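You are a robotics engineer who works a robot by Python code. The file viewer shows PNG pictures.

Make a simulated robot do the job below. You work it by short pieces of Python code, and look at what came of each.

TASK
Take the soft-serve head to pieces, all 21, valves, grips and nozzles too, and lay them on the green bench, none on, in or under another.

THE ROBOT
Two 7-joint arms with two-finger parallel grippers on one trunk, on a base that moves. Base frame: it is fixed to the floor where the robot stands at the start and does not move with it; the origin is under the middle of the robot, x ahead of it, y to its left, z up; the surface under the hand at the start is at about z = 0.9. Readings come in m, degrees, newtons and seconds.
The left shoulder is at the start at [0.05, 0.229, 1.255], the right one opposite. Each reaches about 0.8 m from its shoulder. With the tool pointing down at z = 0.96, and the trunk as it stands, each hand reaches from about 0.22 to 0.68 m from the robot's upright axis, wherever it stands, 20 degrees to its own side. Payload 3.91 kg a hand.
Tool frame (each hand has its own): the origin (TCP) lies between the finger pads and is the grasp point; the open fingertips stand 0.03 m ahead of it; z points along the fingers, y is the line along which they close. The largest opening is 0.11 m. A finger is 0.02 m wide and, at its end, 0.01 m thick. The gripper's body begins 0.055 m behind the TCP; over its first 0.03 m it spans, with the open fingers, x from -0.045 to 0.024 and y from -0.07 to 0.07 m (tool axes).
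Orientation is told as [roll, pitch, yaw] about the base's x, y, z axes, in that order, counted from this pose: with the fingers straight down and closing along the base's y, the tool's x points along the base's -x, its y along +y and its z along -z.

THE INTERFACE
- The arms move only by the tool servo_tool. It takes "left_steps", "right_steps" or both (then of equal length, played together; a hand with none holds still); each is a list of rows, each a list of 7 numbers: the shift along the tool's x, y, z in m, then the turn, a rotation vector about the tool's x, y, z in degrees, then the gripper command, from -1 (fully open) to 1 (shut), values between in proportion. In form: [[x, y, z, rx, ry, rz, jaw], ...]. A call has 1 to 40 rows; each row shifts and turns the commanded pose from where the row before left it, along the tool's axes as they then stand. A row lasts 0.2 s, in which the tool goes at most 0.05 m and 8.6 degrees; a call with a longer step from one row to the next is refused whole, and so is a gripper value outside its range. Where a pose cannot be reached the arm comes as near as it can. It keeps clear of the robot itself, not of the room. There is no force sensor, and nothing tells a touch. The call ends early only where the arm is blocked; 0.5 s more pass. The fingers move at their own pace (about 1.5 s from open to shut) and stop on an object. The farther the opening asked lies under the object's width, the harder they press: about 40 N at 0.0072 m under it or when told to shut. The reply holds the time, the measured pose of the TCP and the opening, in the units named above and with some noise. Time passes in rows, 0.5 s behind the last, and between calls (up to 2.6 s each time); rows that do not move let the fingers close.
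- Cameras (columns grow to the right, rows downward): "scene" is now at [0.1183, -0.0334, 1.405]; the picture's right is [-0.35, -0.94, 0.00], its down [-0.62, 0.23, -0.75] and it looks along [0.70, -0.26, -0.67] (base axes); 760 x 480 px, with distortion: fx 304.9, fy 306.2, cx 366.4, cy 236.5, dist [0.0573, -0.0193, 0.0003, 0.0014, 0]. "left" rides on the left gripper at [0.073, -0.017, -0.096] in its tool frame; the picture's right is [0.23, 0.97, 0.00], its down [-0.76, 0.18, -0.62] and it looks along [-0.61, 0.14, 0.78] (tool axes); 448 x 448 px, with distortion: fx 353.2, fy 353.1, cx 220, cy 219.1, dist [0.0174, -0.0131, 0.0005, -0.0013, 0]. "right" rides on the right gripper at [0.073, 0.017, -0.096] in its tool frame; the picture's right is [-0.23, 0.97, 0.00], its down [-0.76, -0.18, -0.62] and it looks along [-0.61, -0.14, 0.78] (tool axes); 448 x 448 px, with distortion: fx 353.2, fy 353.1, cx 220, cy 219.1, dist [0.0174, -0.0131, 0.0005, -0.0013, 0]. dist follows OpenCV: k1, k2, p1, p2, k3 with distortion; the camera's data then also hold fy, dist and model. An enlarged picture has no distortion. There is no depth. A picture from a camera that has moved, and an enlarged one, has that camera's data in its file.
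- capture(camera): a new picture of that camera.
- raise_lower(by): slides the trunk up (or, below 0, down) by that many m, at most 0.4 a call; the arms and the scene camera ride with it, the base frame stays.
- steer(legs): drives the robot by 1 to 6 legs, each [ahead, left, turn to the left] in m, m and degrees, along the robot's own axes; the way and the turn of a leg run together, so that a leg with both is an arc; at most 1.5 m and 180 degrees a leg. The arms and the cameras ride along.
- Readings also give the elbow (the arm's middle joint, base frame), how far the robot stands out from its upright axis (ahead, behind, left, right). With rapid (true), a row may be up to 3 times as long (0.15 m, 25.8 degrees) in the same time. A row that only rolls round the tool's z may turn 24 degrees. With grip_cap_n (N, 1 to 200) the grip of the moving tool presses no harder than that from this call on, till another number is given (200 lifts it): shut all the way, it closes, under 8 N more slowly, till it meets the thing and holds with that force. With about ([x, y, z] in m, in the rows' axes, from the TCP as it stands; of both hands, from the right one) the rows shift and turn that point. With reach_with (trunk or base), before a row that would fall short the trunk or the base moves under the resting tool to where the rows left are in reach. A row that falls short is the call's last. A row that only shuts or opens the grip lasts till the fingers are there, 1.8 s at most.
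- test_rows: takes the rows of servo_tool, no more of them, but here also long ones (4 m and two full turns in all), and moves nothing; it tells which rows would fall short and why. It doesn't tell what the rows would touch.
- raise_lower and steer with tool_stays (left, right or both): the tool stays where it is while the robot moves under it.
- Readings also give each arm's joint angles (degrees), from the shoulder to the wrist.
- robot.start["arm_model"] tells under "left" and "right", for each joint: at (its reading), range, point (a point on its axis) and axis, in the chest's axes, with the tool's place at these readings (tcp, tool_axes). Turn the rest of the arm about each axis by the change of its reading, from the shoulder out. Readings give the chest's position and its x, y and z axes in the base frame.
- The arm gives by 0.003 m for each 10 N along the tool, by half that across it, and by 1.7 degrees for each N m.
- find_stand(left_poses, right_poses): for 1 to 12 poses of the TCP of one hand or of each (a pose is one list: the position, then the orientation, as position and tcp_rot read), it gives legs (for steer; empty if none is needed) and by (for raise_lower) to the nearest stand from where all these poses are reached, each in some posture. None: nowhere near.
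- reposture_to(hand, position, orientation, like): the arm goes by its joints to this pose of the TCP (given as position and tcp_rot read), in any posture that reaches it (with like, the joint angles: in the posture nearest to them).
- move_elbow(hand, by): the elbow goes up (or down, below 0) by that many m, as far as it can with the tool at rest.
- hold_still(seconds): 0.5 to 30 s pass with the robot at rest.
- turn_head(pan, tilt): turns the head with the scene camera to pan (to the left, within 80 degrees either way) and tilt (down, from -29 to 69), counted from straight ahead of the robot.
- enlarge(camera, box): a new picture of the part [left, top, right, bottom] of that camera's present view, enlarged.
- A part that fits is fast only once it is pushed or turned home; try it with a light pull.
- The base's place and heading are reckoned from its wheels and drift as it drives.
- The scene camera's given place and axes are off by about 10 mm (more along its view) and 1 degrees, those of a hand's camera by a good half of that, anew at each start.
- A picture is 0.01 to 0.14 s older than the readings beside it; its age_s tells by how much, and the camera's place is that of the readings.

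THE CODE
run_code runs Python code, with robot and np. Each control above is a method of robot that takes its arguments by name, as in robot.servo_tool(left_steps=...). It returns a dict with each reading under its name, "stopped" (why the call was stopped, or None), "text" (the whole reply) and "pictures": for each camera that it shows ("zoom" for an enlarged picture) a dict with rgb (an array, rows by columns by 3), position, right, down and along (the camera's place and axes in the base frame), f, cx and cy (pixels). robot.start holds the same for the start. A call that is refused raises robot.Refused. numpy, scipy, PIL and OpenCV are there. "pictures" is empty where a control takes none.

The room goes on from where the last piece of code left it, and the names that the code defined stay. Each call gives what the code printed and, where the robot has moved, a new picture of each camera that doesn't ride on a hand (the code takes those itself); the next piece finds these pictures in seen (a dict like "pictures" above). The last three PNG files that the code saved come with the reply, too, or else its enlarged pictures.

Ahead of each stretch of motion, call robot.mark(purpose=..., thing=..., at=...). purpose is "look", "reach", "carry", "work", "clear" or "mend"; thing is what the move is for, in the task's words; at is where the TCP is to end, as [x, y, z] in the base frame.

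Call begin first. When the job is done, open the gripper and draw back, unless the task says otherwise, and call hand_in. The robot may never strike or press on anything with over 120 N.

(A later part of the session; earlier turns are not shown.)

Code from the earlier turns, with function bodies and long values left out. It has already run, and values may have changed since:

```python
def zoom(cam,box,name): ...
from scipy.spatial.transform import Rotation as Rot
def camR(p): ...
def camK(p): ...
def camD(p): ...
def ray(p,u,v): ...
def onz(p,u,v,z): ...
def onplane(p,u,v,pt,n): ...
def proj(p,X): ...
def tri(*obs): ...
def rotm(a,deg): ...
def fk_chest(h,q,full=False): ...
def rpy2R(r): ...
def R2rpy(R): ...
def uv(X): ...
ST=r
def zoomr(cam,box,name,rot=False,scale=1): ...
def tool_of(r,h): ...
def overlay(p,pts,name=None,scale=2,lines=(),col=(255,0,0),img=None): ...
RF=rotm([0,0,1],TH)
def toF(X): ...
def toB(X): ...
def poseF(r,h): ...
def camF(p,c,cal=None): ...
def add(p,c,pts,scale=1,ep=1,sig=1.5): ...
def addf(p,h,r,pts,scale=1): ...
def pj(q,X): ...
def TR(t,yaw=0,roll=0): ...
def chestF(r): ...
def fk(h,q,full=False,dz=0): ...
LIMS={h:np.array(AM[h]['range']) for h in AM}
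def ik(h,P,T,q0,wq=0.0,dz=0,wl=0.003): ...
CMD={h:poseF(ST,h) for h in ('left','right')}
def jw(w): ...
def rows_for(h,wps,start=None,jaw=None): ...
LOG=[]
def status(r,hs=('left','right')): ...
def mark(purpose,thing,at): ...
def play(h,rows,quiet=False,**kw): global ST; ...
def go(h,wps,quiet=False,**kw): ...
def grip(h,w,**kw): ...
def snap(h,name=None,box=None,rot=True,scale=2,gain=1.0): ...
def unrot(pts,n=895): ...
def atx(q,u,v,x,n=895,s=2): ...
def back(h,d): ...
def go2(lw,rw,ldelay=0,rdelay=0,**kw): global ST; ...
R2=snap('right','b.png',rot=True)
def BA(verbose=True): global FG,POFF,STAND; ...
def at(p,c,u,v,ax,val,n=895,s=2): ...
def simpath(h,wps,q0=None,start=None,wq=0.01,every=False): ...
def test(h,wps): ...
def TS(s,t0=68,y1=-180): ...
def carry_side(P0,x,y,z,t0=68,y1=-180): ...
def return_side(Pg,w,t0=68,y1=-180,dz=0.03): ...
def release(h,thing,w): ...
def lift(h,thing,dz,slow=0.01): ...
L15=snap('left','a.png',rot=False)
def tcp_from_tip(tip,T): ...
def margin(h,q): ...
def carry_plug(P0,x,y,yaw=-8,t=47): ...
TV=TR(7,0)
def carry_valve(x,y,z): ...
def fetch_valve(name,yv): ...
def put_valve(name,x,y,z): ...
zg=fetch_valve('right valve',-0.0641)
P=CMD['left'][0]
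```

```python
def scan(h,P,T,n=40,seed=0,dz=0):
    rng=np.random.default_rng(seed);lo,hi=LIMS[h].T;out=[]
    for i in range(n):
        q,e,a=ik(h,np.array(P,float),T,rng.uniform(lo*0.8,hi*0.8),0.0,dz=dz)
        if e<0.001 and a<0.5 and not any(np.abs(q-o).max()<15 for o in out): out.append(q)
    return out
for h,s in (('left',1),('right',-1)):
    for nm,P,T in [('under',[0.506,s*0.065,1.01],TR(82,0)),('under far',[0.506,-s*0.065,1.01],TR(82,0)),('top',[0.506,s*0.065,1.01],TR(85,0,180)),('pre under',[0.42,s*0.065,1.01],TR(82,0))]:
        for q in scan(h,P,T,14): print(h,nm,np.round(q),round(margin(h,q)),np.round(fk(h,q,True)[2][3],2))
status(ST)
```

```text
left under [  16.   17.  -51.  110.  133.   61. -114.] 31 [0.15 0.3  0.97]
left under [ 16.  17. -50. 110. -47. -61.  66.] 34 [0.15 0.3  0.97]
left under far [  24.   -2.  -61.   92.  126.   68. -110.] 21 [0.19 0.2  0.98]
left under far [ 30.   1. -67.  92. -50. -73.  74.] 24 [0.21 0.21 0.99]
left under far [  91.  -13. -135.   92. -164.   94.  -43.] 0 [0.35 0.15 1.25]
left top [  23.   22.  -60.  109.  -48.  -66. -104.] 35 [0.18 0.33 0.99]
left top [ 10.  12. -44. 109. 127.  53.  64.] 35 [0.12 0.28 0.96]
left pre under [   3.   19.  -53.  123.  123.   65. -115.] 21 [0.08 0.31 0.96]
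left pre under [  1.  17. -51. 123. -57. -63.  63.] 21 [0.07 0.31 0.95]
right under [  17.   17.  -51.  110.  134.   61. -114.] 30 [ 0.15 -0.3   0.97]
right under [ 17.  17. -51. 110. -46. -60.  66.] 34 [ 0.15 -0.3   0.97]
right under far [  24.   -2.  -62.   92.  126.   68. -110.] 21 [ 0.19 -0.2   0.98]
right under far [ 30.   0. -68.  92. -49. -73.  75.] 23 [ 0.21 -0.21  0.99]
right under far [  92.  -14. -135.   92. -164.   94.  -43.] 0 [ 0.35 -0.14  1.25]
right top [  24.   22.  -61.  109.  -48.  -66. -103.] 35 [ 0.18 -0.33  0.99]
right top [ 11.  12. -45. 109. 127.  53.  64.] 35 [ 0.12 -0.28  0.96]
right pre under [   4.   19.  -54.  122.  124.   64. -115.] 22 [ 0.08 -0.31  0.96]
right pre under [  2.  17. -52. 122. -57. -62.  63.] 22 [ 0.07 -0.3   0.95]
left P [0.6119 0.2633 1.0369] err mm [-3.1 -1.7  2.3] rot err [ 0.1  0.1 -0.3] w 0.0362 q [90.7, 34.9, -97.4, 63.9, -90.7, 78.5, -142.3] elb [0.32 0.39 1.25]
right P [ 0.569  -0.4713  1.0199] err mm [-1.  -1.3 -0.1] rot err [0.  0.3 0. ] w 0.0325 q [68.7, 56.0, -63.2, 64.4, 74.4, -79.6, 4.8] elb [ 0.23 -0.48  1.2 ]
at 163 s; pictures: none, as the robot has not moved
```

```python
TN=TR(84,0,180);Ppre=np.array([0.42,0.066,1.012])
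qn,e,a=ik('left',Ppre,TN,np.array([12,25,-62,121,-55,-68,-106.]),0.01);print(qn,e)
qc=np.array(ST['left_joint angles'])
for s in np.linspace(0,1,11):
    P,T,pts,_=fk('left',qc+(qn-qc)*s,True);print(round(s,1),np.round(P+0.03*T[:,2],3),'z',np.round(T[:,2],2),'x',np.round(T[:,0],2),'wrist',np.round(pts[5],2),'elb',np.round(pts[3],2))
for yaw in (0,-30,-60,-90):
    print(yaw);simpath('left',[([0.42,0.2,1.03],TR(45,yaw/2,180)),([0.42,0.3,0.935],TR(0,yaw,180))],q0=qn,start=(Ppre,TN))
```

```text
[  10.5386   23.6187  -61.4345  122.2846  -56.777   -71.0255 -108.3778] 1.7902714661003525e-06
0.0 [0.616 0.264 1.007] z [ 0.12  0.02 -0.99] x [-0.98 -0.13 -0.12] wrist [0.59 0.26 1.23] elb [0.32 0.39 1.26]
0.1 [0.609 0.167 0.96 ] z [ 0.18 -0.25 -0.95] x [-0.98 -0.12 -0.15] wrist [0.57 0.22 1.17] elb [0.32 0.38 1.22]
0.2 [0.586 0.074 0.937] z [ 0.21 -0.51 -0.83] x [-0.97 -0.17 -0.14] wrist [0.54 0.19 1.12] elb [0.32 0.38 1.18]
0.3 [ 0.556 -0.005  0.939] z [ 0.24 -0.72 -0.65] x [-0.96 -0.26 -0.07] wrist [0.5  0.15 1.08] elb [0.31 0.37 1.15]
0.4 [ 0.527 -0.062  0.96 ] z [ 0.3  -0.86 -0.41] x [-0.93 -0.36  0.07] wrist [0.46 0.13 1.05] elb [0.29 0.37 1.11]
0.5 [ 0.506 -0.094  0.991] z [ 0.39 -0.9  -0.17] x [-0.86 -0.43  0.27] wrist [0.42 0.1  1.03] elb [0.27 0.36 1.08]
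0.6 [ 0.495 -0.099  1.023] z [ 0.54 -0.84  0.03] x [-0.74 -0.46  0.49] wrist [0.38 0.09 1.02] elb [0.25 0.36 1.05]
0.7 [ 0.49  -0.079  1.044] z [ 0.7  -0.7   0.14] x [-0.57 -0.42  0.71] wrist [0.34 0.07 1.01] elb [0.22 0.35 1.02]
0.8 [ 0.486 -0.04   1.049] z [ 0.86 -0.49  0.16] x [-0.35 -0.33  0.88] wrist [0.3  0.07 1.01] elb [0.19 0.35 1.  ]
0.9 [0.475 0.01  1.037] z [ 0.97 -0.24  0.07] x [-0.12 -0.18  0.98] wrist [0.26 0.06 1.02] elb [0.15 0.34 0.98]
1.0 [0.45  0.066 1.009] z [ 0.99 -0.   -0.1 ] x [0.1  0.   0.99] wrist [0.23 0.07 1.03] elb [0.12 0.34 0.97]
0
[0.42 0.2  1.03] [  25.   50.  -42.  139.   17.  -89. -120.] err 0.0 elb [0.16 0.46 1.07] wr [0.29 0.2  1.16]
[0.42  0.3   0.935] [  49.   60.  -63.  107.   69.  -86. -137.] err 0.0 elb [0.19 0.49 1.15] wr [0.42 0.3  1.12]
-30
[0.42 0.2  1.03] [  33.   63.  -50.  138.   29.  -69. -125.] err 0.0 elb [0.15 0.5  1.13] wr [0.29 0.23 1.16]
[0.42  0.3   0.935] [  59.   62.  -75.  107.   72.  -81. -166.] err 0.0 elb [0.2  0.49 1.18] wr [0.42 0.3  1.12]
-60
[0.42 0.2  1.03] [  43.   72.  -61.  135.   42.  -51. -139.] err 0.0 elb [0.14 0.52 1.18] wr [0.3  0.27 1.16]
[0.42  0.3   0.935] [ 112.   49. -147.  113.   80.  -49. -172.] err 0.0135 elb [0.26 0.45 1.32] wr [0.39 0.28 1.12]
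-90
[0.42 0.2  1.03] [  56.   76.  -73.  130.   63.  -39. -165.] err 0.0 elb [0.14 0.52 1.21] wr [0.32 0.3  1.16]
[0.42  0.3   0.935] [ 109.   46. -147.  120.   57.  -51. -172.] err 0.0379 elb [0.27 0.44 1.31] wr [0.35 0.24 1.1 ]
at 163 s; pictures: none, as the robot has not moved
```

```python
def body_pts(h,q,w=0.04):
    P,T,pts,_=fk(h,q,True);sy=-1 if h=='left' else 1
    L=[[x,y*(w/2+0.012),0.03] for x in(-.01,.01) for y in(-1,1)]+[[x,y,z] for x in(-.045,.024) for y in(-.07,0,.07) for z in(-.055,-.085)]+[[0.073+a,sy*0.017+b,-0.105+c] for a in(-.02,.025) for b in(-.02,.02) for c in(-.025,.02)]
    X=[P+T@np.array(l) for l in L];R=[0]*len(X)
    for s in np.linspace(0,1,4): X.append(P+T[:,2]*(-0.10-0.09*s));R.append(0.05)
    for s in np.linspace(0,1,8): X.append(pts[5]*(1-s)+pts[3]*s);R.append(0.055)
    return np.array(X),np.array(R)
BOX={'head':([0.495,-0.152,0.99],[0.562,0.152,1.127]),'posts':([0.515,-0.15,0.9],[0.562,0.15,1.0]),'plate':([0.442,-0.165,0.9],[0.625,0.165,0.94]),'valves':([0.608,0.25,0.9],[0.635,0.41,0.992]),'low':([0.485,0.2,0.9],[0.77,0.41,0.94])}
def clear(X,R,skip=()):
    best=(9,'')
    for n,(lo,hi) in BOX.items():
        if n in skip: continue
        d=(np.linalg.norm(np.maximum(np.maximum(np.array(lo)-X,X-np.array(hi)),0),axis=1)-R).min();best=min(best,(d,n))
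    e=np.maximum(0,(0.298+0.191*(0.4-X[:,1])-X[:,0])*0.982);d=(np.hypot(e,np.maximum(X[:,2]-0.901,0))-R).min()
    return min(best,(d,'bench'))
Ppre=np.array([0.40,0.075,1.015]);qn,e,a=ik('left',Ppre,TN,qn,0.01);print(qn,e)
for qv in ([50,60,-75,112,-72,30,-125],[48,66,-72,118,-70,25,-122],[55,62,-80,115,-72,30,-125]):
    qv=np.array(qv,float);print('via',qv,fk('left',qv)[0])
    for a_,b_ in ((qc,qv),(qv,qn)):
        for s in np.linspace(0.2,1,5):
            q_=a_+(b_-a_)*s;P,T,pts,_=fk('left',q_,True);c=clear(*body_pts('left',q_));print('  ',np.round(P,2),'z',np.round(T[:,2],2),'wr',np.round(pts[5],2),round(c[0],3),c[1])
```

```text
[   7.2683   25.5366  -61.5725  126.0372  -58.8898  -71.6126 -108.7964] 2.368212358152983e-06
via [  50.   60.  -75.  112.  -72.   30. -125.] [0.4207 0.1089 0.9828]
   [0.58 0.22 0.99] z [ 0.12 -0.21 -0.97] wr [0.56 0.26 1.17] 0.009 head
   [0.54 0.18 0.96] z [ 0.12 -0.41 -0.9 ] wr [0.52 0.26 1.13] 0.0 head
   [0.5  0.15 0.96] z [ 0.13 -0.59 -0.8 ] wr [0.48 0.26 1.11] 0.0 head
   [0.46 0.13 0.96] z [ 0.16 -0.73 -0.66] wr [0.43 0.26 1.09] 0.0 head
   [0.42 0.11 0.98] z [ 0.2  -0.83 -0.52] wr [0.38 0.27 1.08] 0.017 head
   [0.42 0.05 1.01] z [ 0.36 -0.9  -0.24] wr [0.35 0.22 1.05] 0.024 head
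   [0.42 0.01 1.04] z [ 0.55 -0.83  0.01] wr [0.32 0.17 1.03] 0.033 head
   [0.43 0.01 1.05] z [ 0.77 -0.63  0.13] wr [0.28 0.13 1.03] 0.027 head
   [0.42 0.04 1.04] z [ 0.94 -0.33  0.1 ] wr [0.24 0.1  1.03] 0.033 head
   [0.4  0.07 1.01] z [ 0.99 -0.   -0.1 ] wr [0.21 0.08 1.03] 0.063 plate
via [  48.   66.  -72.  118.  -70.   25. -122.] [0.4136 0.1239 1.0132]
   [0.58 0.22 0.99] z [ 0.13 -0.23 -0.97] wr [0.55 0.26 1.17] 0.011 head
   [0.54 0.18 0.97] z [ 0.14 -0.45 -0.88] wr [0.51 0.27 1.14] 0.0 head
   [0.5  0.16 0.97] z [ 0.17 -0.63 -0.76] wr [0.46 0.28 1.11] 0.0 plate
   [0.45 0.14 0.99] z [ 0.22 -0.76 -0.61] wr [0.41 0.28 1.1 ] 0.001 plate
   [0.41 0.12 1.01] z [ 0.28 -0.84 -0.46] wr [0.36 0.28 1.1 ] 0.032 head
   [0.42 0.07 1.03] z [ 0.42 -0.89 -0.19] wr [0.34 0.23 1.07] 0.031 head
   [0.42 0.03 1.05] z [ 0.6  -0.8   0.03] wr [0.31 0.19 1.05] 0.032 head
   [0.43 0.03 1.06] z [ 0.79 -0.59  0.14] wr [0.28 0.14 1.03] 0.026 head
   [0.42 0.05 1.05] z [ 0.95 -0.31  0.09] wr [0.24 0.11 1.03] 0.034 head
   [0.4  0.07 1.01] z [ 0.99 -0.   -0.1 ] wr [0.21 0.08 1.03] 0.063 plate
via [  55.   62.  -80.  115.  -72.   30. -125.] [0.4071 0.1099 0.9905]
   [0.58 0.22 0.99] z [ 0.12 -0.19 -0.97] wr [0.56 0.26 1.18] 0.011 head
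   [0.54 0.19 0.97] z [ 0.12 -0.4  -0.91] wr [0.52 0.26 1.14] 0.0 head
   [0.5  0.15 0.96] z [ 0.12 -0.57 -0.81] wr [0.47 0.26 1.12] 0.0 head
   [0.45 0.13 0.97] z [ 0.14 -0.72 -0.68] wr [0.42 0.26 1.1 ] 0.0 head
   [0.41 0.11 0.99] z [ 0.17 -0.82 -0.55] wr [0.37 0.27 1.09] 0.03 head
   [0.41 0.04 1.01] z [ 0.32 -0.91 -0.26] wr [0.35 0.22 1.06] 0.035 head
   [0.41 0.01 1.04] z [ 0.52 -0.85  0.  ] wr [0.31 0.17 1.04] 0.044 head
   [0.42 0.01 1.06] z [ 0.75 -0.65  0.14] wr [0.28 0.13 1.03] 0.033 head
   [0.42 0.04 1.05] z [ 0.93 -0.34  0.11] wr [0.24 0.1  1.03] 0.035 head
   [0.4  0.07 1.01] z [ 0.99 -0.   -0.1 ] wr [0.21 0.08 1.03] 0.063 plate
at 163 s; pictures: none, as the robot has not moved
```

```python
def simclear(h,wps,q0=None,start=None,wq=0.01,skip=(),w=0.04):
    q=np.array(ST[h+'_joint angles'] if q0 is None else q0,float);P,T=start or CMD[h]
    for wp_ in wps:
        rows,_,_=rows_for(h,[wp_],start=(P,T),jaw=0);worst=0;c=(9,'');m=999
        for r_ in rows:
            P=P+T@np.array(r_[:3]);T=T@Rot.from_rotvec(np.radians(r_[3:6])).as_matrix();q,e,a=ik(h,P,T,q,wq);worst=max(worst,e);c=min(c,clear(*body_pts(h,q,w),skip));m=min(m,margin(h,q))
        print(np.round(P,3),np.round(q),'err',round(worst,4),'margin',round(m),'clear',round(c[0],3),c[1],'elb',np.round(fk(h,q,True)[2][3],2))
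    return q
Ppre=np.array([0.39,0.075,1.02]);qn,e,a=ik('left',Ppre,TN,qn,0.01);print(qn,e)
qv=np.array([48,72,-72,123,-68,24,-122.]);Pv,Tv=fk('left',qv);print(Pv,Tv[:,2])
Tm=CMD['left'][1]@Rot.from_rotvec(0.45*Rot.from_matrix(CMD['left'][1].T@Tv).as_rotvec()).as_matrix()
wv=[([0.49,0.255,1.06],Tm,0.045),(Pv,Tv)]
qv2=simclear('left',wv)
for s in np.linspace(0.1,1,10):
    q_=qv2+(qn-qv2)*s;P,T,pts,_=fk('left',q_,True);c=clear(*body_pts('left',q_));print('  ',np.round(P,2),'z',np.round(T[:,2],2),'wr',np.round(pts[5],2),round(c[0],3),c[1])
test('left',wv);
```

```text
[   5.5587   25.3217  -61.5403  127.8866  -60.0568  -72.0013 -110.1471] 2.535045469335327e-06
[0.3945 0.141  1.0266] [ 0.2921 -0.8341 -0.4681]
[0.49  0.255 1.06 ] [  82.   64.  -85.  100.  -76.   66. -128.] err 0.0 margin 35 clear 0.023 valves elb [0.21 0.5  1.24]
[0.394 0.141 1.027] [  52.   72.  -77.  123.  -66.   23. -123.] err 0.0 margin 21 clear 0.027 head elb [0.15 0.52 1.19]
   [0.4  0.11 1.03] z [ 0.35 -0.87 -0.34] wr [0.33 0.27 1.1 ] 0.048 head
   [0.4  0.08 1.04] z [ 0.42 -0.88 -0.21] wr [0.32 0.25 1.08] 0.047 head
   [0.4  0.06 1.05] z [ 0.5  -0.86 -0.09] wr [0.31 0.22 1.07] 0.051 head
   [0.41 0.04 1.06] z [ 0.59 -0.81  0.01] wr [0.3  0.2  1.05] 0.047 head
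   [0.41 0.03 1.06] z [ 0.68 -0.72  0.09] wr [0.28 0.17 1.05] 0.043 head
   [0.41 0.03 1.06] z [ 0.78 -0.61  0.13] wr [0.26 0.15 1.04] 0.04 head
   [0.41 0.04 1.06] z [ 0.87 -0.47  0.14] wr [0.25 0.13 1.04] 0.041 head
   [0.41 0.05 1.05] z [ 0.94 -0.32  0.1 ] wr [0.23 0.11 1.03] 0.046 head
   [0.4  0.06 1.04] z [ 0.99 -0.16  0.01] wr [0.22 0.09 1.04] 0.057 head
   [0.39 0.07 1.02] z [ 0.99 -0.   -0.1 ] wr [0.2  0.08 1.04] 0.071 plate
9 every row is in reach
at 163 s; pictures: scene
```

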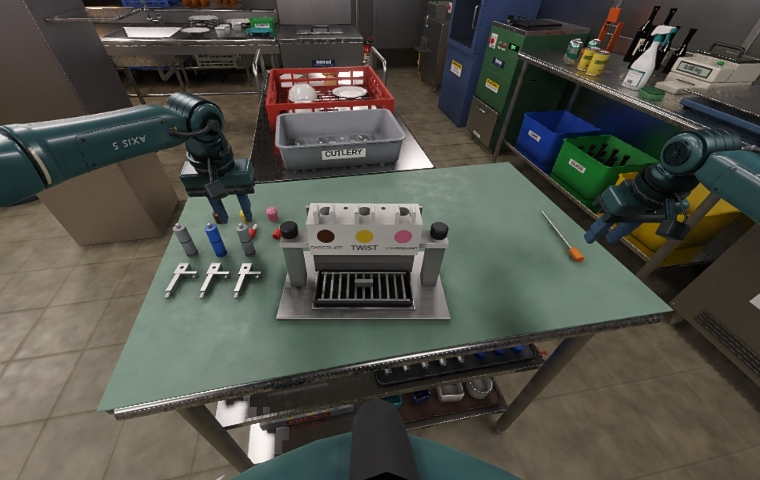

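```python
mark('reach','left nozzle',[0.505,0.066,1.01])
wv=[([0.49,0.262,1.065],Tm,0.045),(Pv,Tv)]
go('left',wv)
L17=snap('left','a.png',rot=False)
qv2=np.array(ST['left_joint angles'])
for s in np.linspace(0.1,1,10):
    q_=qv2+(qn-qv2)*s;P,T,pts,_=fk('left',q_,True);c=clear(*body_pts('left',q_));print('  ',np.round(P,2),'z',np.round(T[:,2],2),'wr',np.round(pts[5],2),round(c[0],3),c[1])
```

```text
t 165.7 left P [0.3927 0.14   1.0293] err mm [-1.8 -0.9  2.7] rot err [0.1 0.1 0.1] w 0.0453 q [66.4, 73.1, -92.1, 124.0, -60.7, 18.9, -126.4] elb [0.16 0.52 1.21]
   [0.4  0.1  1.03] z [ 0.34 -0.87 -0.36] wr [0.33 0.27 1.1 ] 0.05 head
   [0.4  0.07 1.04] z [ 0.4  -0.88 -0.24] wr [0.32 0.24 1.08] 0.05 head
   [0.4  0.05 1.05] z [ 0.48 -0.87 -0.12] wr [0.31 0.22 1.07] 0.054 head
   [0.4  0.03 1.05] z [ 0.56 -0.83 -0.02] wr [0.29 0.19 1.06] 0.054 head
   [0.4  0.02 1.06] z [ 0.65 -0.75  0.06] wr [0.28 0.17 1.05] 0.05 head
   [0.41 0.02 1.06] z [ 0.75 -0.65  0.12] wr [0.26 0.14 1.04] 0.047 head
   [0.41 0.03 1.06] z [ 0.85 -0.51  0.13] wr [0.25 0.12 1.04] 0.046 head
   [0.41 0.04 1.05] z [ 0.93 -0.35  0.09] wr [0.23 0.1  1.03] 0.049 head
   [0.4  0.05 1.04] z [ 0.98 -0.18  0.01] wr [0.21 0.09 1.04] 0.058 head
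   [0.39 0.07 1.02] z [ 0.99 -0.   -0.1 ] wr [0.2  0.07 1.04] 0.069 plate
at 166 s; pictures: scene, a.png
```

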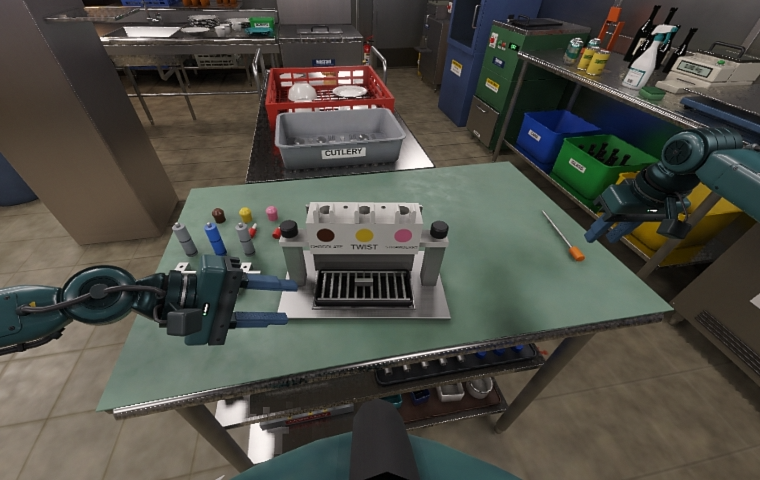

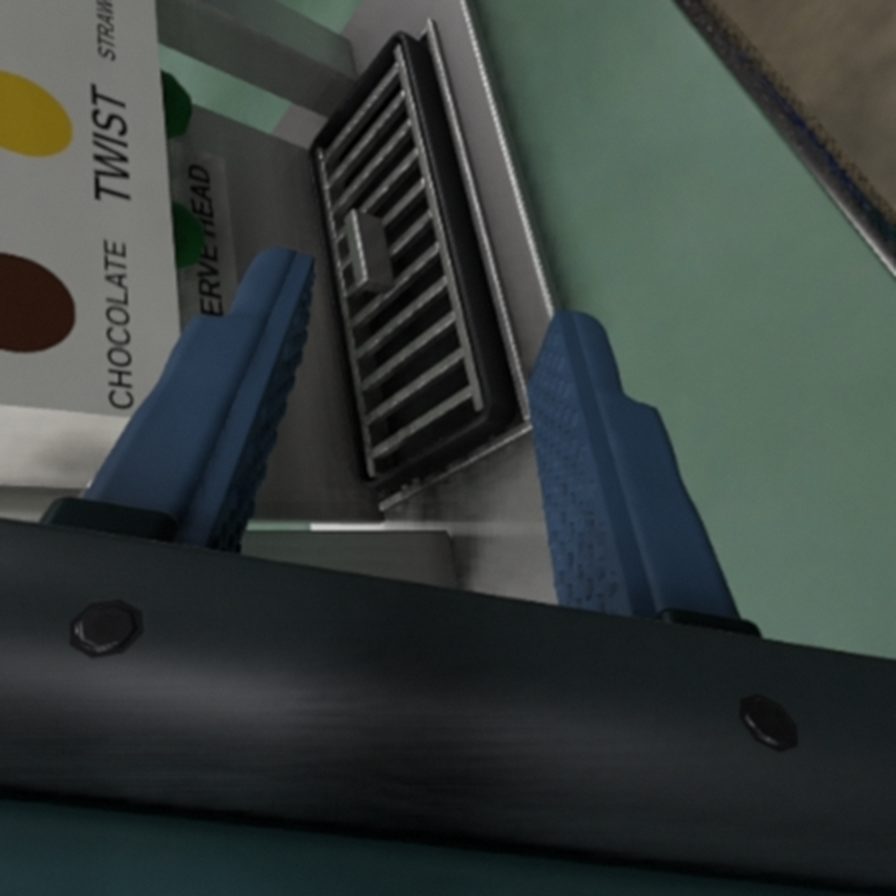

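```python
def repost(h,P,T,like):
    global ST
    r=robot.reposture_to(hand=h,position=[float(v) for v in toB(P)],orientation=[float(v) for v in R2rpy(RF@T)],like=[float(v) for v in like]);ST=r
    CMD[h]=(np.array(P,float),T)
    if r['stopped']: print('STOPPED',r['text']);CMD[h]=poseF(r,h)
    print('t',r['t'],end=' ');status(r,(h,));return r
L17z=snap('left','c.png',box=[40,0,180,180],rot=False,gain=1.8)
Ppre=np.array([0.39,0.07,1.012])
repost('left',Ppre,TN,qn)
L18=snap('left','a.png',rot=False,gain=1.3)
L18z=snap('left','b.png',box=[110,30,400,260],rot=False,gain=1.8)
```

```text
t 168.6 left P [0.3906 0.0707 1.0123] err mm [0.6 0.7 0.3] rot err [-0. -0.  0.] w 0.0453 q [29.9, 30.7, -86.1, 126.1, -52.1, -91.1, -96.1] elb [0.19 0.37 1.01]
at 169 s; pictures: scene, c.png, a.png, b.png
```

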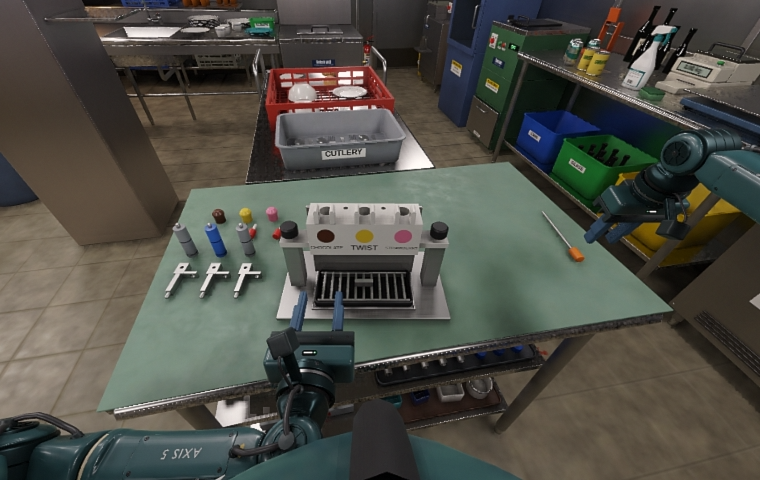

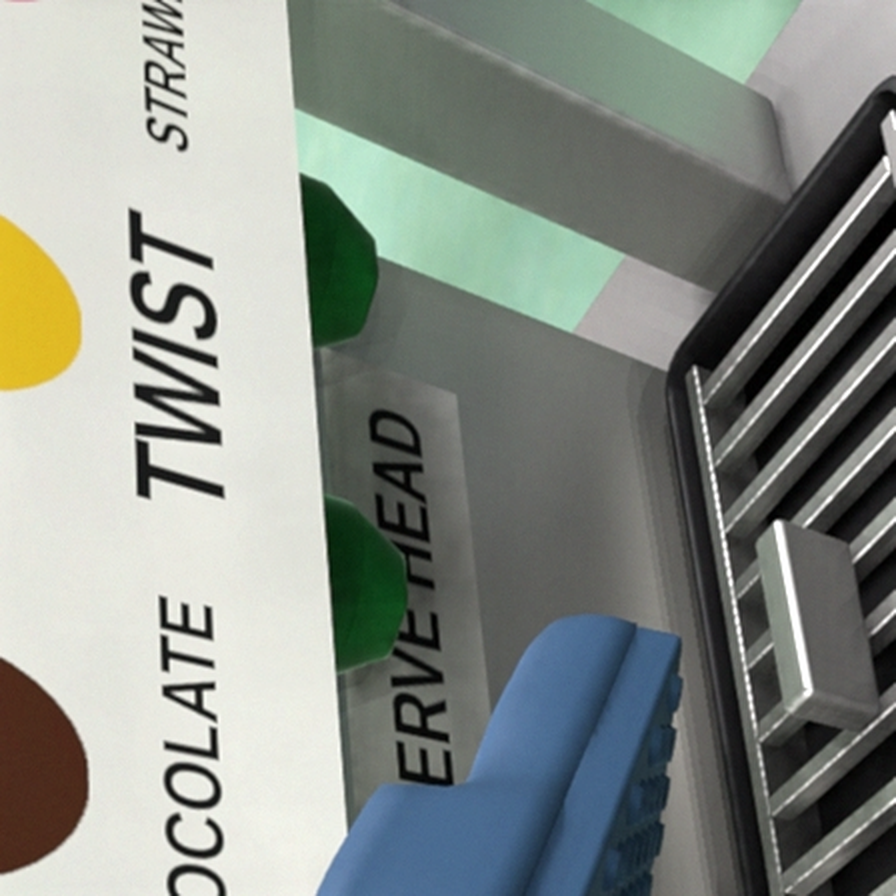

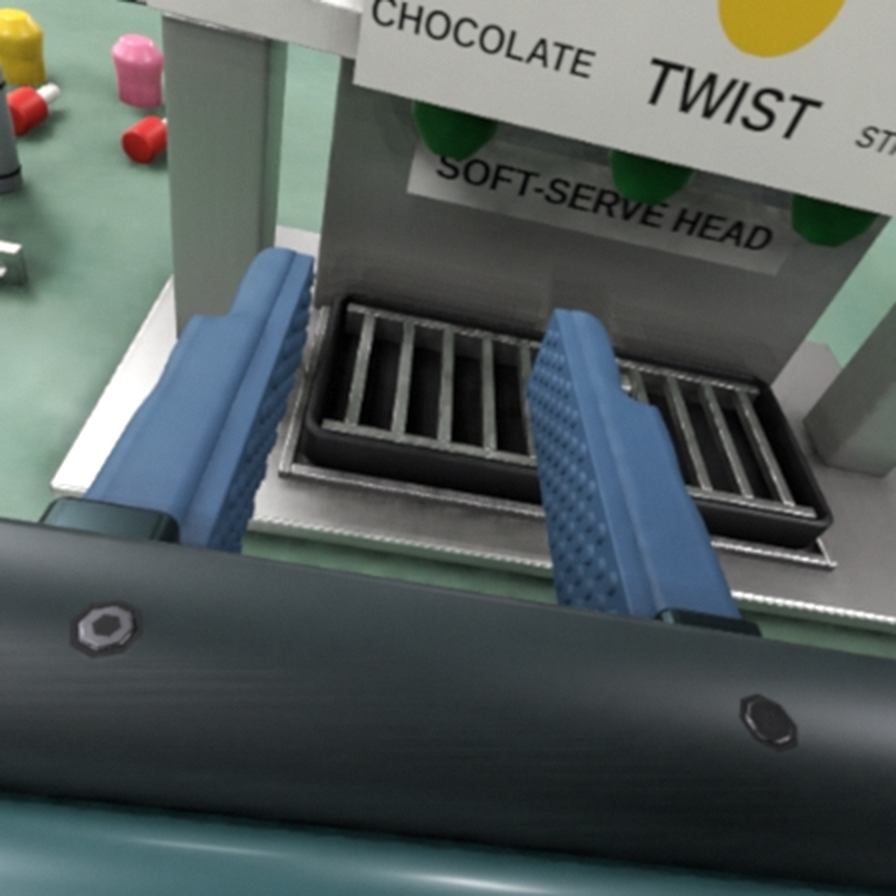

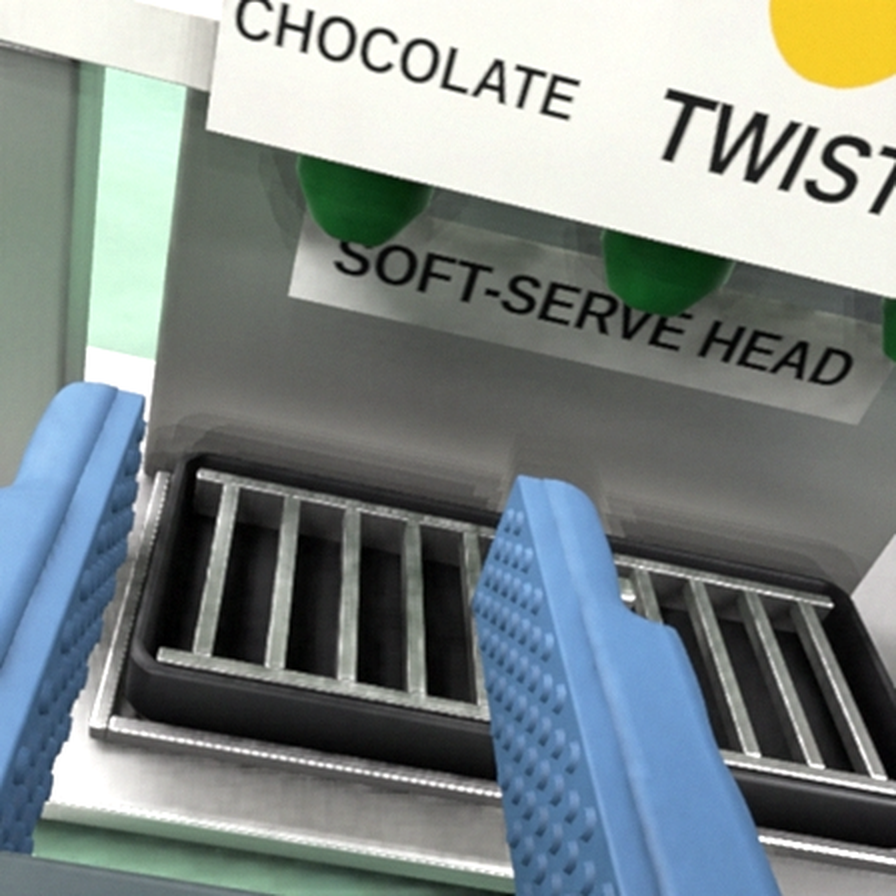

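```python
A=lambda p,u,v,ax,val: at(p,'left',u,v,ax,val,n=None)
print('head bottom-left',A(L18z,207,129,0,0.496))
print('nozzle L sides',A(L18z,298,165,0,0.5323),A(L18z,431,192,0,0.5323),'bottom',A(L18z,362,247,0,0.5323-0.007))
print('nozzle M sides',A(L18z,602,240,0,0.5323),A(L18z,732,268,0,0.5323),'bottom',A(L18z,662,316,0,0.5323-0.007))
print('cone start L',A(L18z,299,178,0,0.5323),A(L18z,429,207,0,0.5323),'cone end',A(L18z,325,232,0,0.5323),A(L18z,392,238,0,0.5323))
print('L17 nozzle M',A(L17z,325,495,0,0.5323),A(L17z,338,670,0,0.5323),A(L17z,408,595,0,0.528))
def TRI(*obs):
    o=[]
    for p,c,u,v,n,s in obs:
        q=camF(p,c);k=tuple(np.round(p['position'],3))
        if k in POFF: q['position']=q['position']+POFF[k]
        if n: u,v=n-u,n-v
        o.append((q,(u+.5)/s-.5,(v+.5)/s-.5))
    return tri(*o)
ZT=zoomr('scene',[300,250,430,330],'a.png')
```

```text
head bottom-left [0.496  0.0959 1.0247]
nozzle L sides [0.5323 0.0799 1.0099] [0.5323 0.0525 1.011 ] bottom [0.5253 0.0641 0.9996]
nozzle M sides [0.5323 0.0151 1.0099] [ 0.5323 -0.0138  1.0106] bottom [ 0.5253 -0.0014  1.0001]
cone start L [0.5323 0.0793 1.0075] [0.5323 0.052  1.008 ] cone end [0.5323 0.0718 0.998 ] [0.5323 0.0578 1.0001]
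L17 nozzle M [ 0.5323 -0.0171  1.0095] [0.5323 0.0159 1.0095] [0.528  0.0018 0.9992]
at 169 s; pictures: a.png
```

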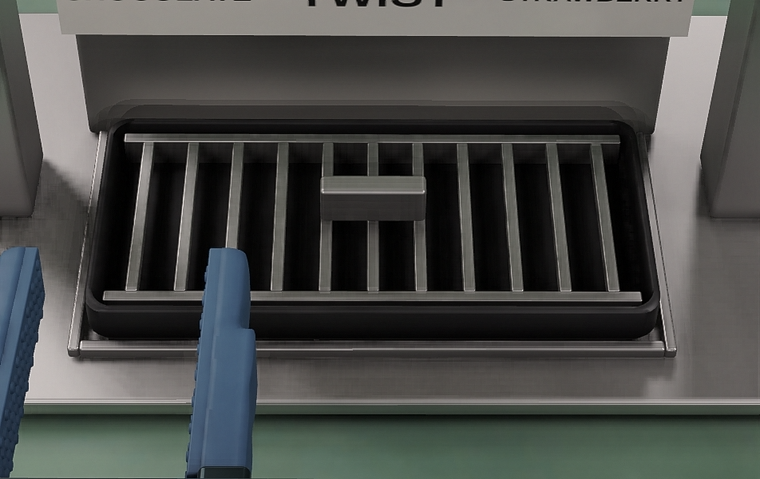

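```python
TN=TR(88,0,180)
Pg=tcp_from_tip([0.5413,0.066,1.0105],TN);print(Pg)
wp=[([0.455,0.066,1.0115],TN,0.043,0.035),(Pg+[-0.012,0,0],None,None,0.022),(Pg,None,None,0.007)]
r=test('left',wp+[(Pg+[0,0,-0.03],None),([0.42,0.066,0.985],None)])
go('left',wp)
snap('left','a.png',rot=False,gain=1.5)
r=grip('left',0)
assert 0.023<r['left_width']<0.031
mark('work','left nozzle',Pg+[0,0,-0.025])
go('left',[(Pg+[0,0,-0.008],None,None,0.004)])
snap('left','b.png',rot=False,gain=1.5);
```

```text
[0.5113 0.066  1.0115]
11 every row is in reach
t 170.4 left P [0.5121 0.0667 1.0107] err mm [ 0.8  0.7 -0.8] rot err [-0.  -0.1 -0.1] w 0.043 q [39.5, 27.6, -79.3, 107.0, -44.5, -75.9, -89.1] elb [0.23 0.36 1.04]
t 171.2 left P [0.5118 0.0662 1.0108] err mm [ 0.5  0.2 -0.7] rot err [-0.  -0.1 -0.1] w 0.0264 q [39.5, 27.5, -79.3, 107.0, -44.5, -75.9, -89.1] elb [0.23 0.36 1.04]
t 171.8 left P [0.5118 0.0661 1.0105] err mm [0.5 0.1 7. ] rot err [-0.1 -0.7  0. ] w 0.0264 q [39.3, 27.4, -79.3, 106.5, -45.5, -75.7, -88.6] elb [0.24 0.36 1.04]
at 172 s; pictures: scene, a.png, b.png
```

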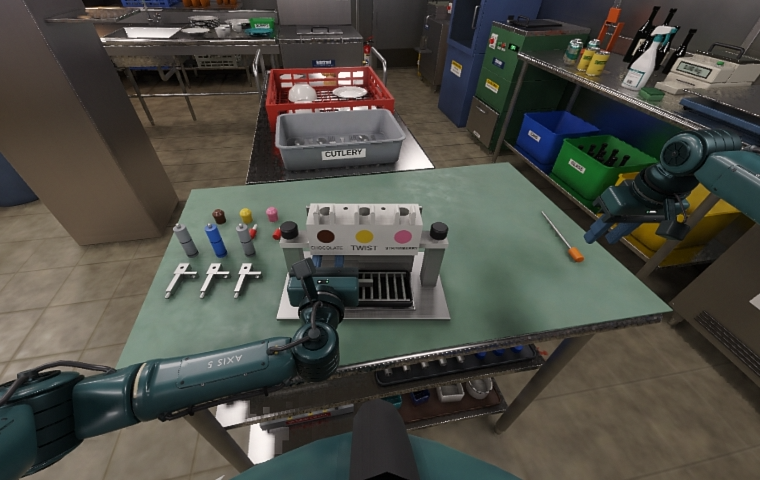

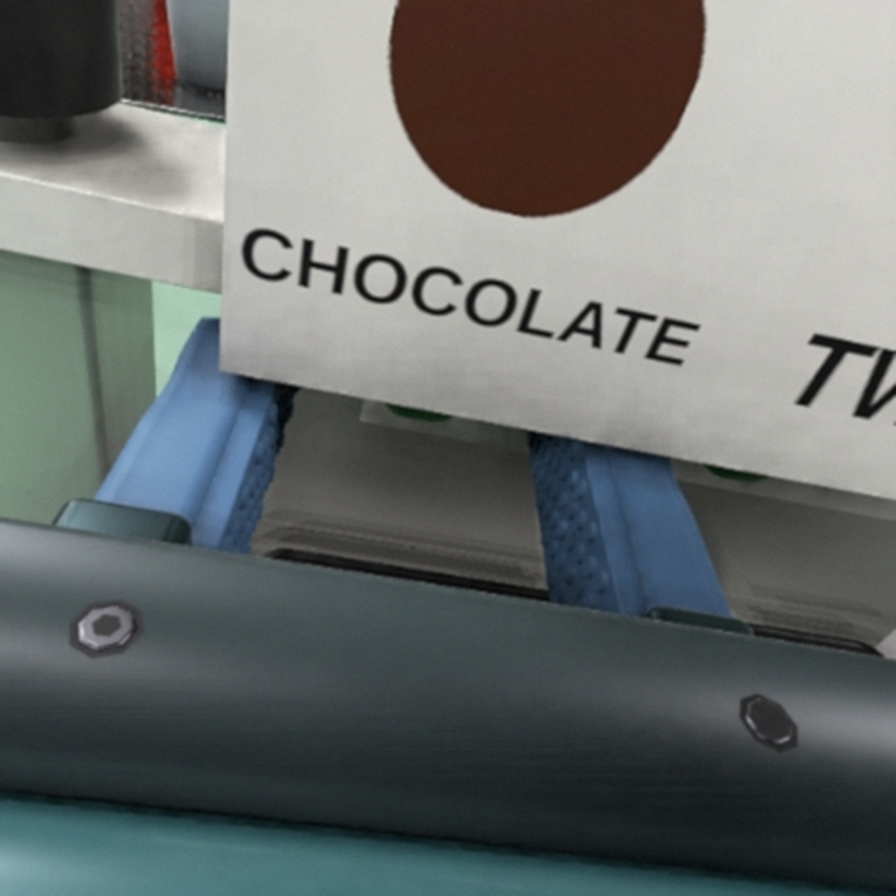

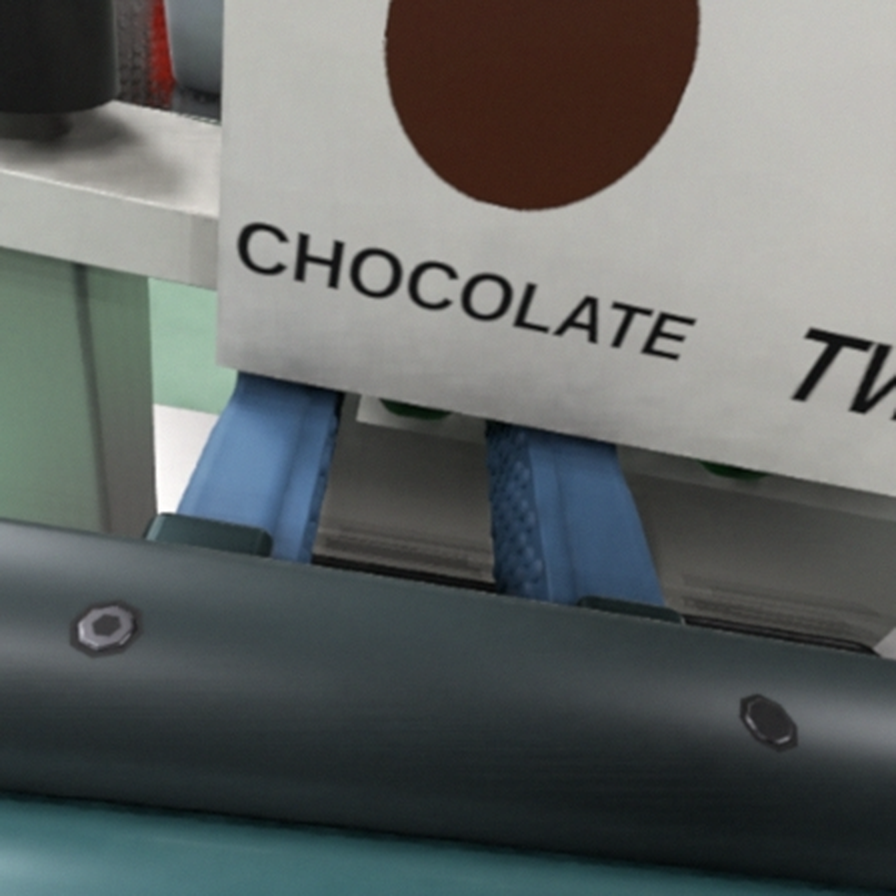

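```python
def now(h):
    p=robot.capture(camera=h)['pictures'][h];R=RF.T@camR(p);sy=-1 if h=='left' else 1
    M=np.array([[-sy*0.23,0.97,0],[-0.76,-sy*0.18,-0.62],[-0.61,-sy*0.14,0.78]]).T
    if h in MOUNT: M=MOUNT[h]
    T=R@np.linalg.inv(M);u_,_,vt=np.linalg.svd(T);T=u_@vt
    P=toF(p['position'])-T@np.array([0.073,sy*0.017,-0.096])
    print(h,'now',P,'err',np.round((P-CMD[h][0])*1000,1),np.round(np.degrees(Rot.from_matrix(T@CMD[h][1].T).as_rotvec()),1));return P,T
MOUNT={'left':poseF(L15['r'],'left')[1].T@RF.T@camR(L15),'right':poseF(R2['r'],'right')[1].T@RF.T@camR(R2)}
now('left');print(LOG[-1])
snap('left','b.png',rot=False,gain=1.5);
```

```text
left now [0.5113 0.0654 1.0109] err [ 0.  -0.6  7.3] [-0.1 -0.7 -0.2]
t: 171.8
left_position: [0.5143, -0.2247, 1.0105]
left_tcp_rot: [4.1, 88.7, 158.1]
left_width: 0.0264
left_joint angles: [39.3, 27.4, -79.3, 106.5, -45.5, -75.7, -88.6]
left_elbow: [0.3927, 0.1571, 1.0403]
right_position: [0.3298, -0.7326, 1.0202]
right_tcp_rot: [-0.1, -13.4, -26.1]
right_width: 0.0325
right_joint angles: [68.7, 56.0, -63.2, 64.4, 74.4, -79.5, 4.8]
right_elbow: [0.0158, -0.586, 1.196]
left joints allow a turn about the tool's z of: [140.0, -230.0]
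trunk travel left (down, up): [-0.475, 0.028]
robot x, y, heading: [0.0252, -0.0567, -26.6]
stands out: [0.603, 0.295, 0.414, 0.543]
chest position: [0.0252, -0.0573, 1.2556]
chest axes: [[0.895, -0.4461, 0.0007], [0.4461, 0.895, 0.0002], [-0.0006, 0.0002, 1.0]]
head pan, tilt: [-0.1, 41.9]
at 172 s; pictures: b.png
```

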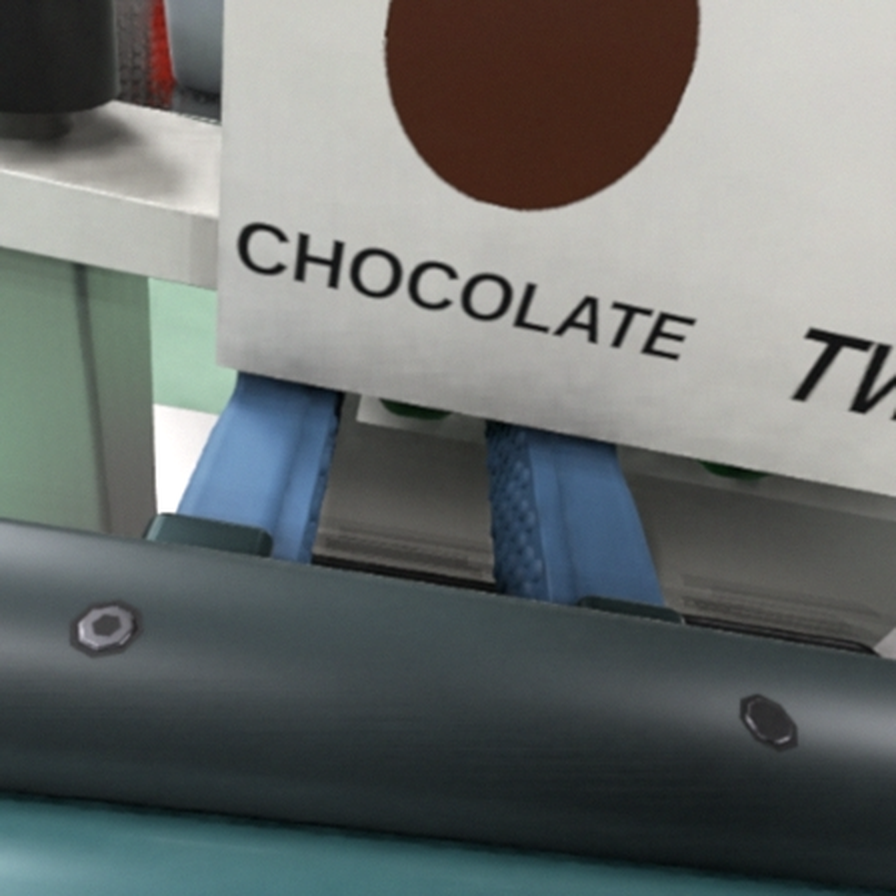

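```python
def about_wps(h,C,degs,dz=0,step=4):
    P,T=CMD[h];C=np.array(C,float);n=int(max(1,np.ceil(abs(degs)/step)));out=[]
    for i in range(1,n+1):
        R=rotm([0,0,1],degs*i/n);p=C+R@(P-C);p[2]=P[2]+dz*i/n;out.append((p,R@T,None,0.05,8.5))
    return out
NC=np.array([0.5323,0.0658,1.01])
go('left',[(Pg+[0,0,-0.002],None,None,0.006)])
go('left',about_wps('left',NC,-9,step=3))
now('left')
snap('left','b.png',rot=False,gain=1.5);
```

```text
t 172.3 left P [0.5118 0.0661 1.0106] err mm [0.5 0.1 1.1] rot err [-0.1 -0.6 -0.1] w 0.0264 q [39.3, 27.5, -79.3, 106.7, -45.4, -75.8, -88.7] elb [0.24 0.36 1.04]
t 173.3 left P [0.5118 0.0694 1.0108] err mm [0.2 0.1 1.3] rot err [-0.3 -0.5  0.1] w 0.0264 q [40.6, 33.2, -80.4, 109.2, -44.8, -65.7, -85.7] elb [0.23 0.38 1.05]
left now [0.5118 0.069  1.0093] err [ 0.2 -0.3 -0.3] [-0.2 -0.4  0.1]
at 173 s; pictures: scene, b.png
```

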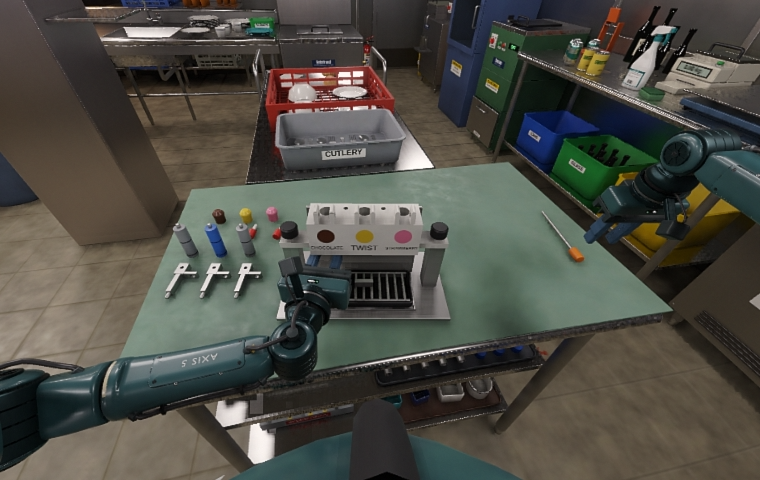

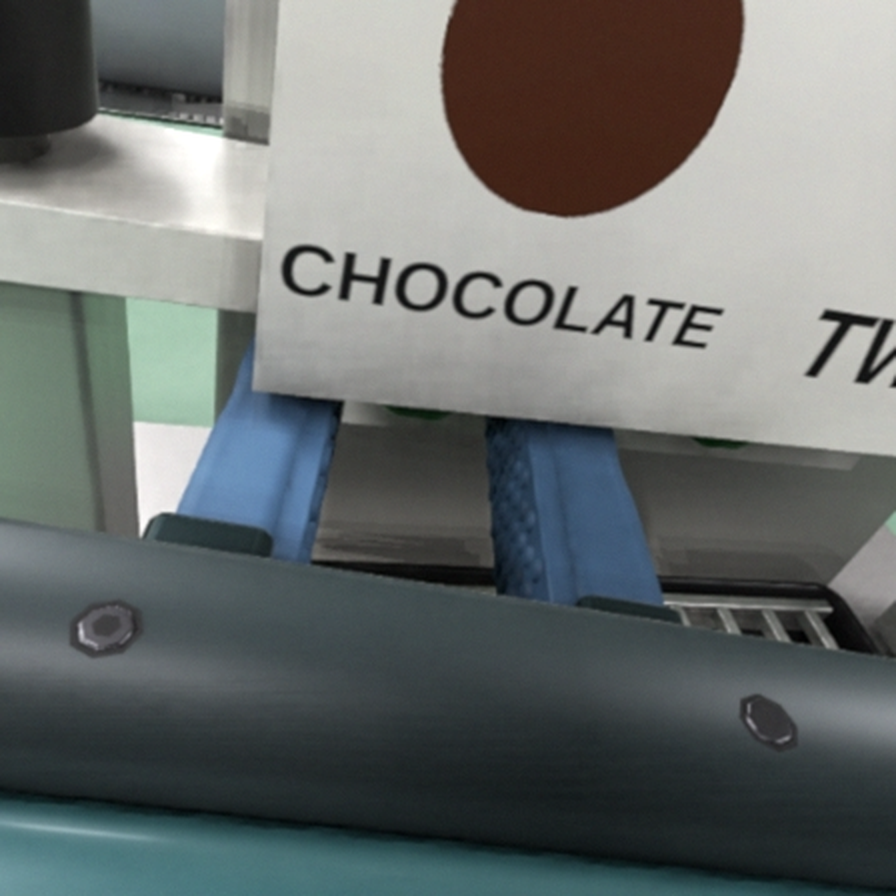

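```python
now('left')
go('left',about_wps('left',NC,-21,dz=-0.003,step=4.5))
now('left')
snap('left','b.png',rot=False,gain=1.5);
```

```text
left now [0.5118 0.069  1.0093] err [ 0.2 -0.3 -0.3] [-0.2 -0.4  0.1]
t 174.6 left P [0.5136 0.0747 1.0108] err mm [-0.6 -1.7  4.3] rot err [-0.3 -0.3  0. ] w 0.0264 q [44.9, 44.5, -82.1, 109.0, -51.4, -38.1, -72.1] elb [0.22 0.43 1.09]
left now [0.5144 0.0749 1.0109] err [ 0.2 -1.5  4.3] [-0.4 -0.4  0. ]
at 175 s; pictures: scene, b.png
```

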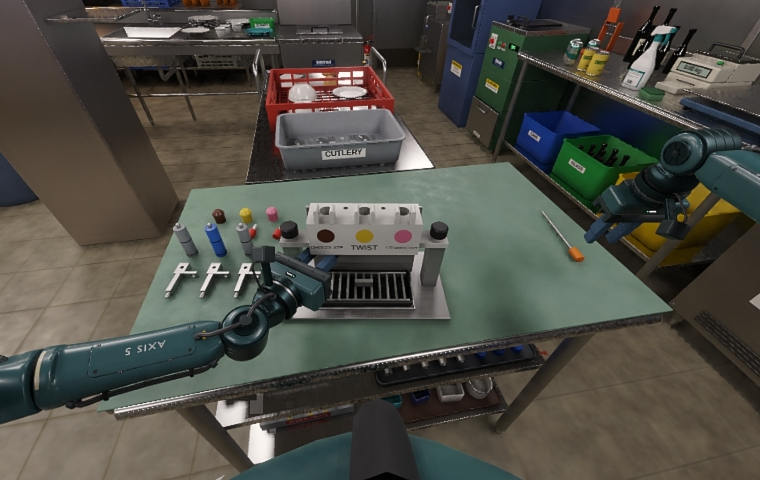

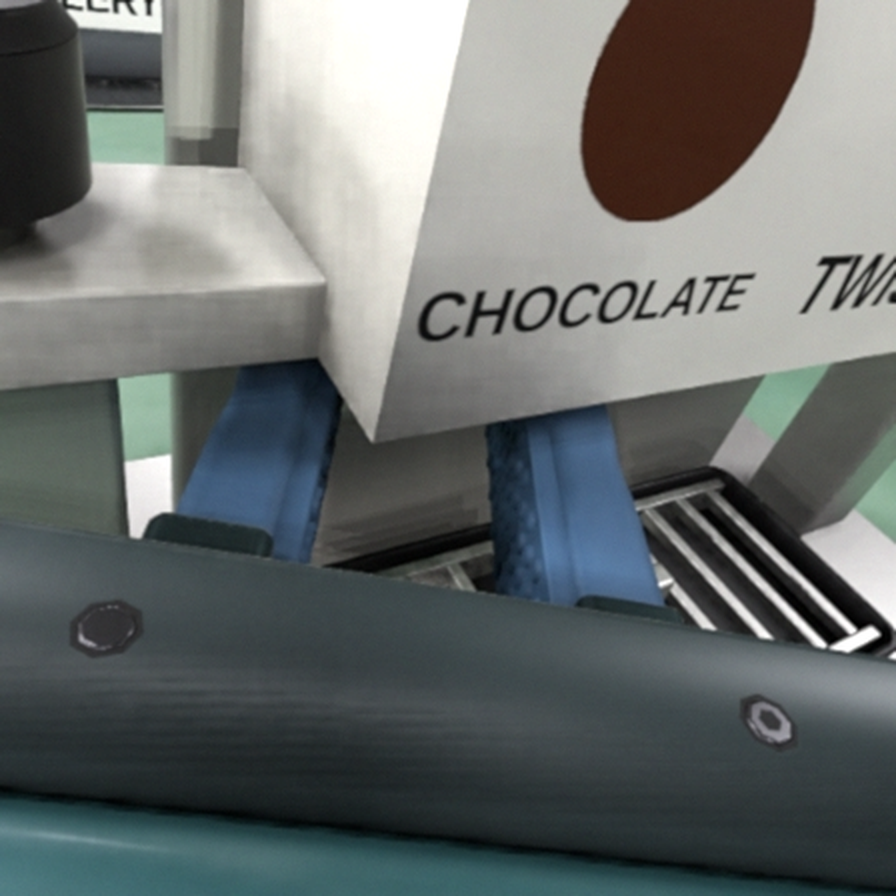

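```python
NR=np.array([0.5323,-0.1338,1.0597])
TNr=TR(0,-70)
rw=[([0.545,-0.30,1.12],TR(5,-35),0.04),([0.533,-0.15,1.135],TR(0,-66)),([NR[0],NR[1],1.115],TNr,None,0.02)]
simpath('right',rw+[([NR[0],NR[1],1.076],None)]);test('right',rw+[([NR[0],NR[1],1.076],None)])
mark('reach','right black nut',[NR[0],NR[1],1.076])
P=CMD['left'][0].copy();P[2]=1.0105
go2([(P,None,None,0.005)],rw)
R6=snap('right','b.png',gain=1.3)
```

```text
[ 0.545 -0.3    1.12 ] [ 91.  46. -81.  80.  84. -97.  68.] err 0.0 elb [ 0.27 -0.44  1.26] wr [ 0.53 -0.29  1.31]
[ 0.533 -0.15   1.135] [101.  29. -94.  79.  99. -93. 115.] err 0.0 elb [ 0.32 -0.36  1.31] wr [ 0.53 -0.15  1.32]
[ 0.532 -0.134  1.115] [100.  27. -97.  79. 100. -89. 121.] err 0.0 elb [ 0.33 -0.35  1.3 ] wr [ 0.53 -0.13  1.3 ]
[ 0.532 -0.134  1.076] [ 97.  27. -99.  79.  97. -86. 121.] err 0.0 elb [ 0.33 -0.35  1.29] wr [ 0.53 -0.13  1.27]
12 every row is in reach
t 177.2
left P [0.5136 0.0747 1.0109] err mm [-0.6 -1.7  0.4] rot err [-0.1  0.3  0. ] w 0.0264 q [45.0, 44.6, -82.2, 109.1, -50.7, -37.9, -72.5] elb [0.22 0.43 1.09]
right P [ 0.5351 -0.134   1.1141] err mm [ 2.8 -0.2 -0.9] rot err [ 0.   0.2 -0.2] w 0.0404 q [87.0, 26.2, -76.6, 78.4, 84.9, -101.5, 121.2] elb [ 0.34 -0.35  1.25]
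at 177 s; pictures: scene, b.png
```

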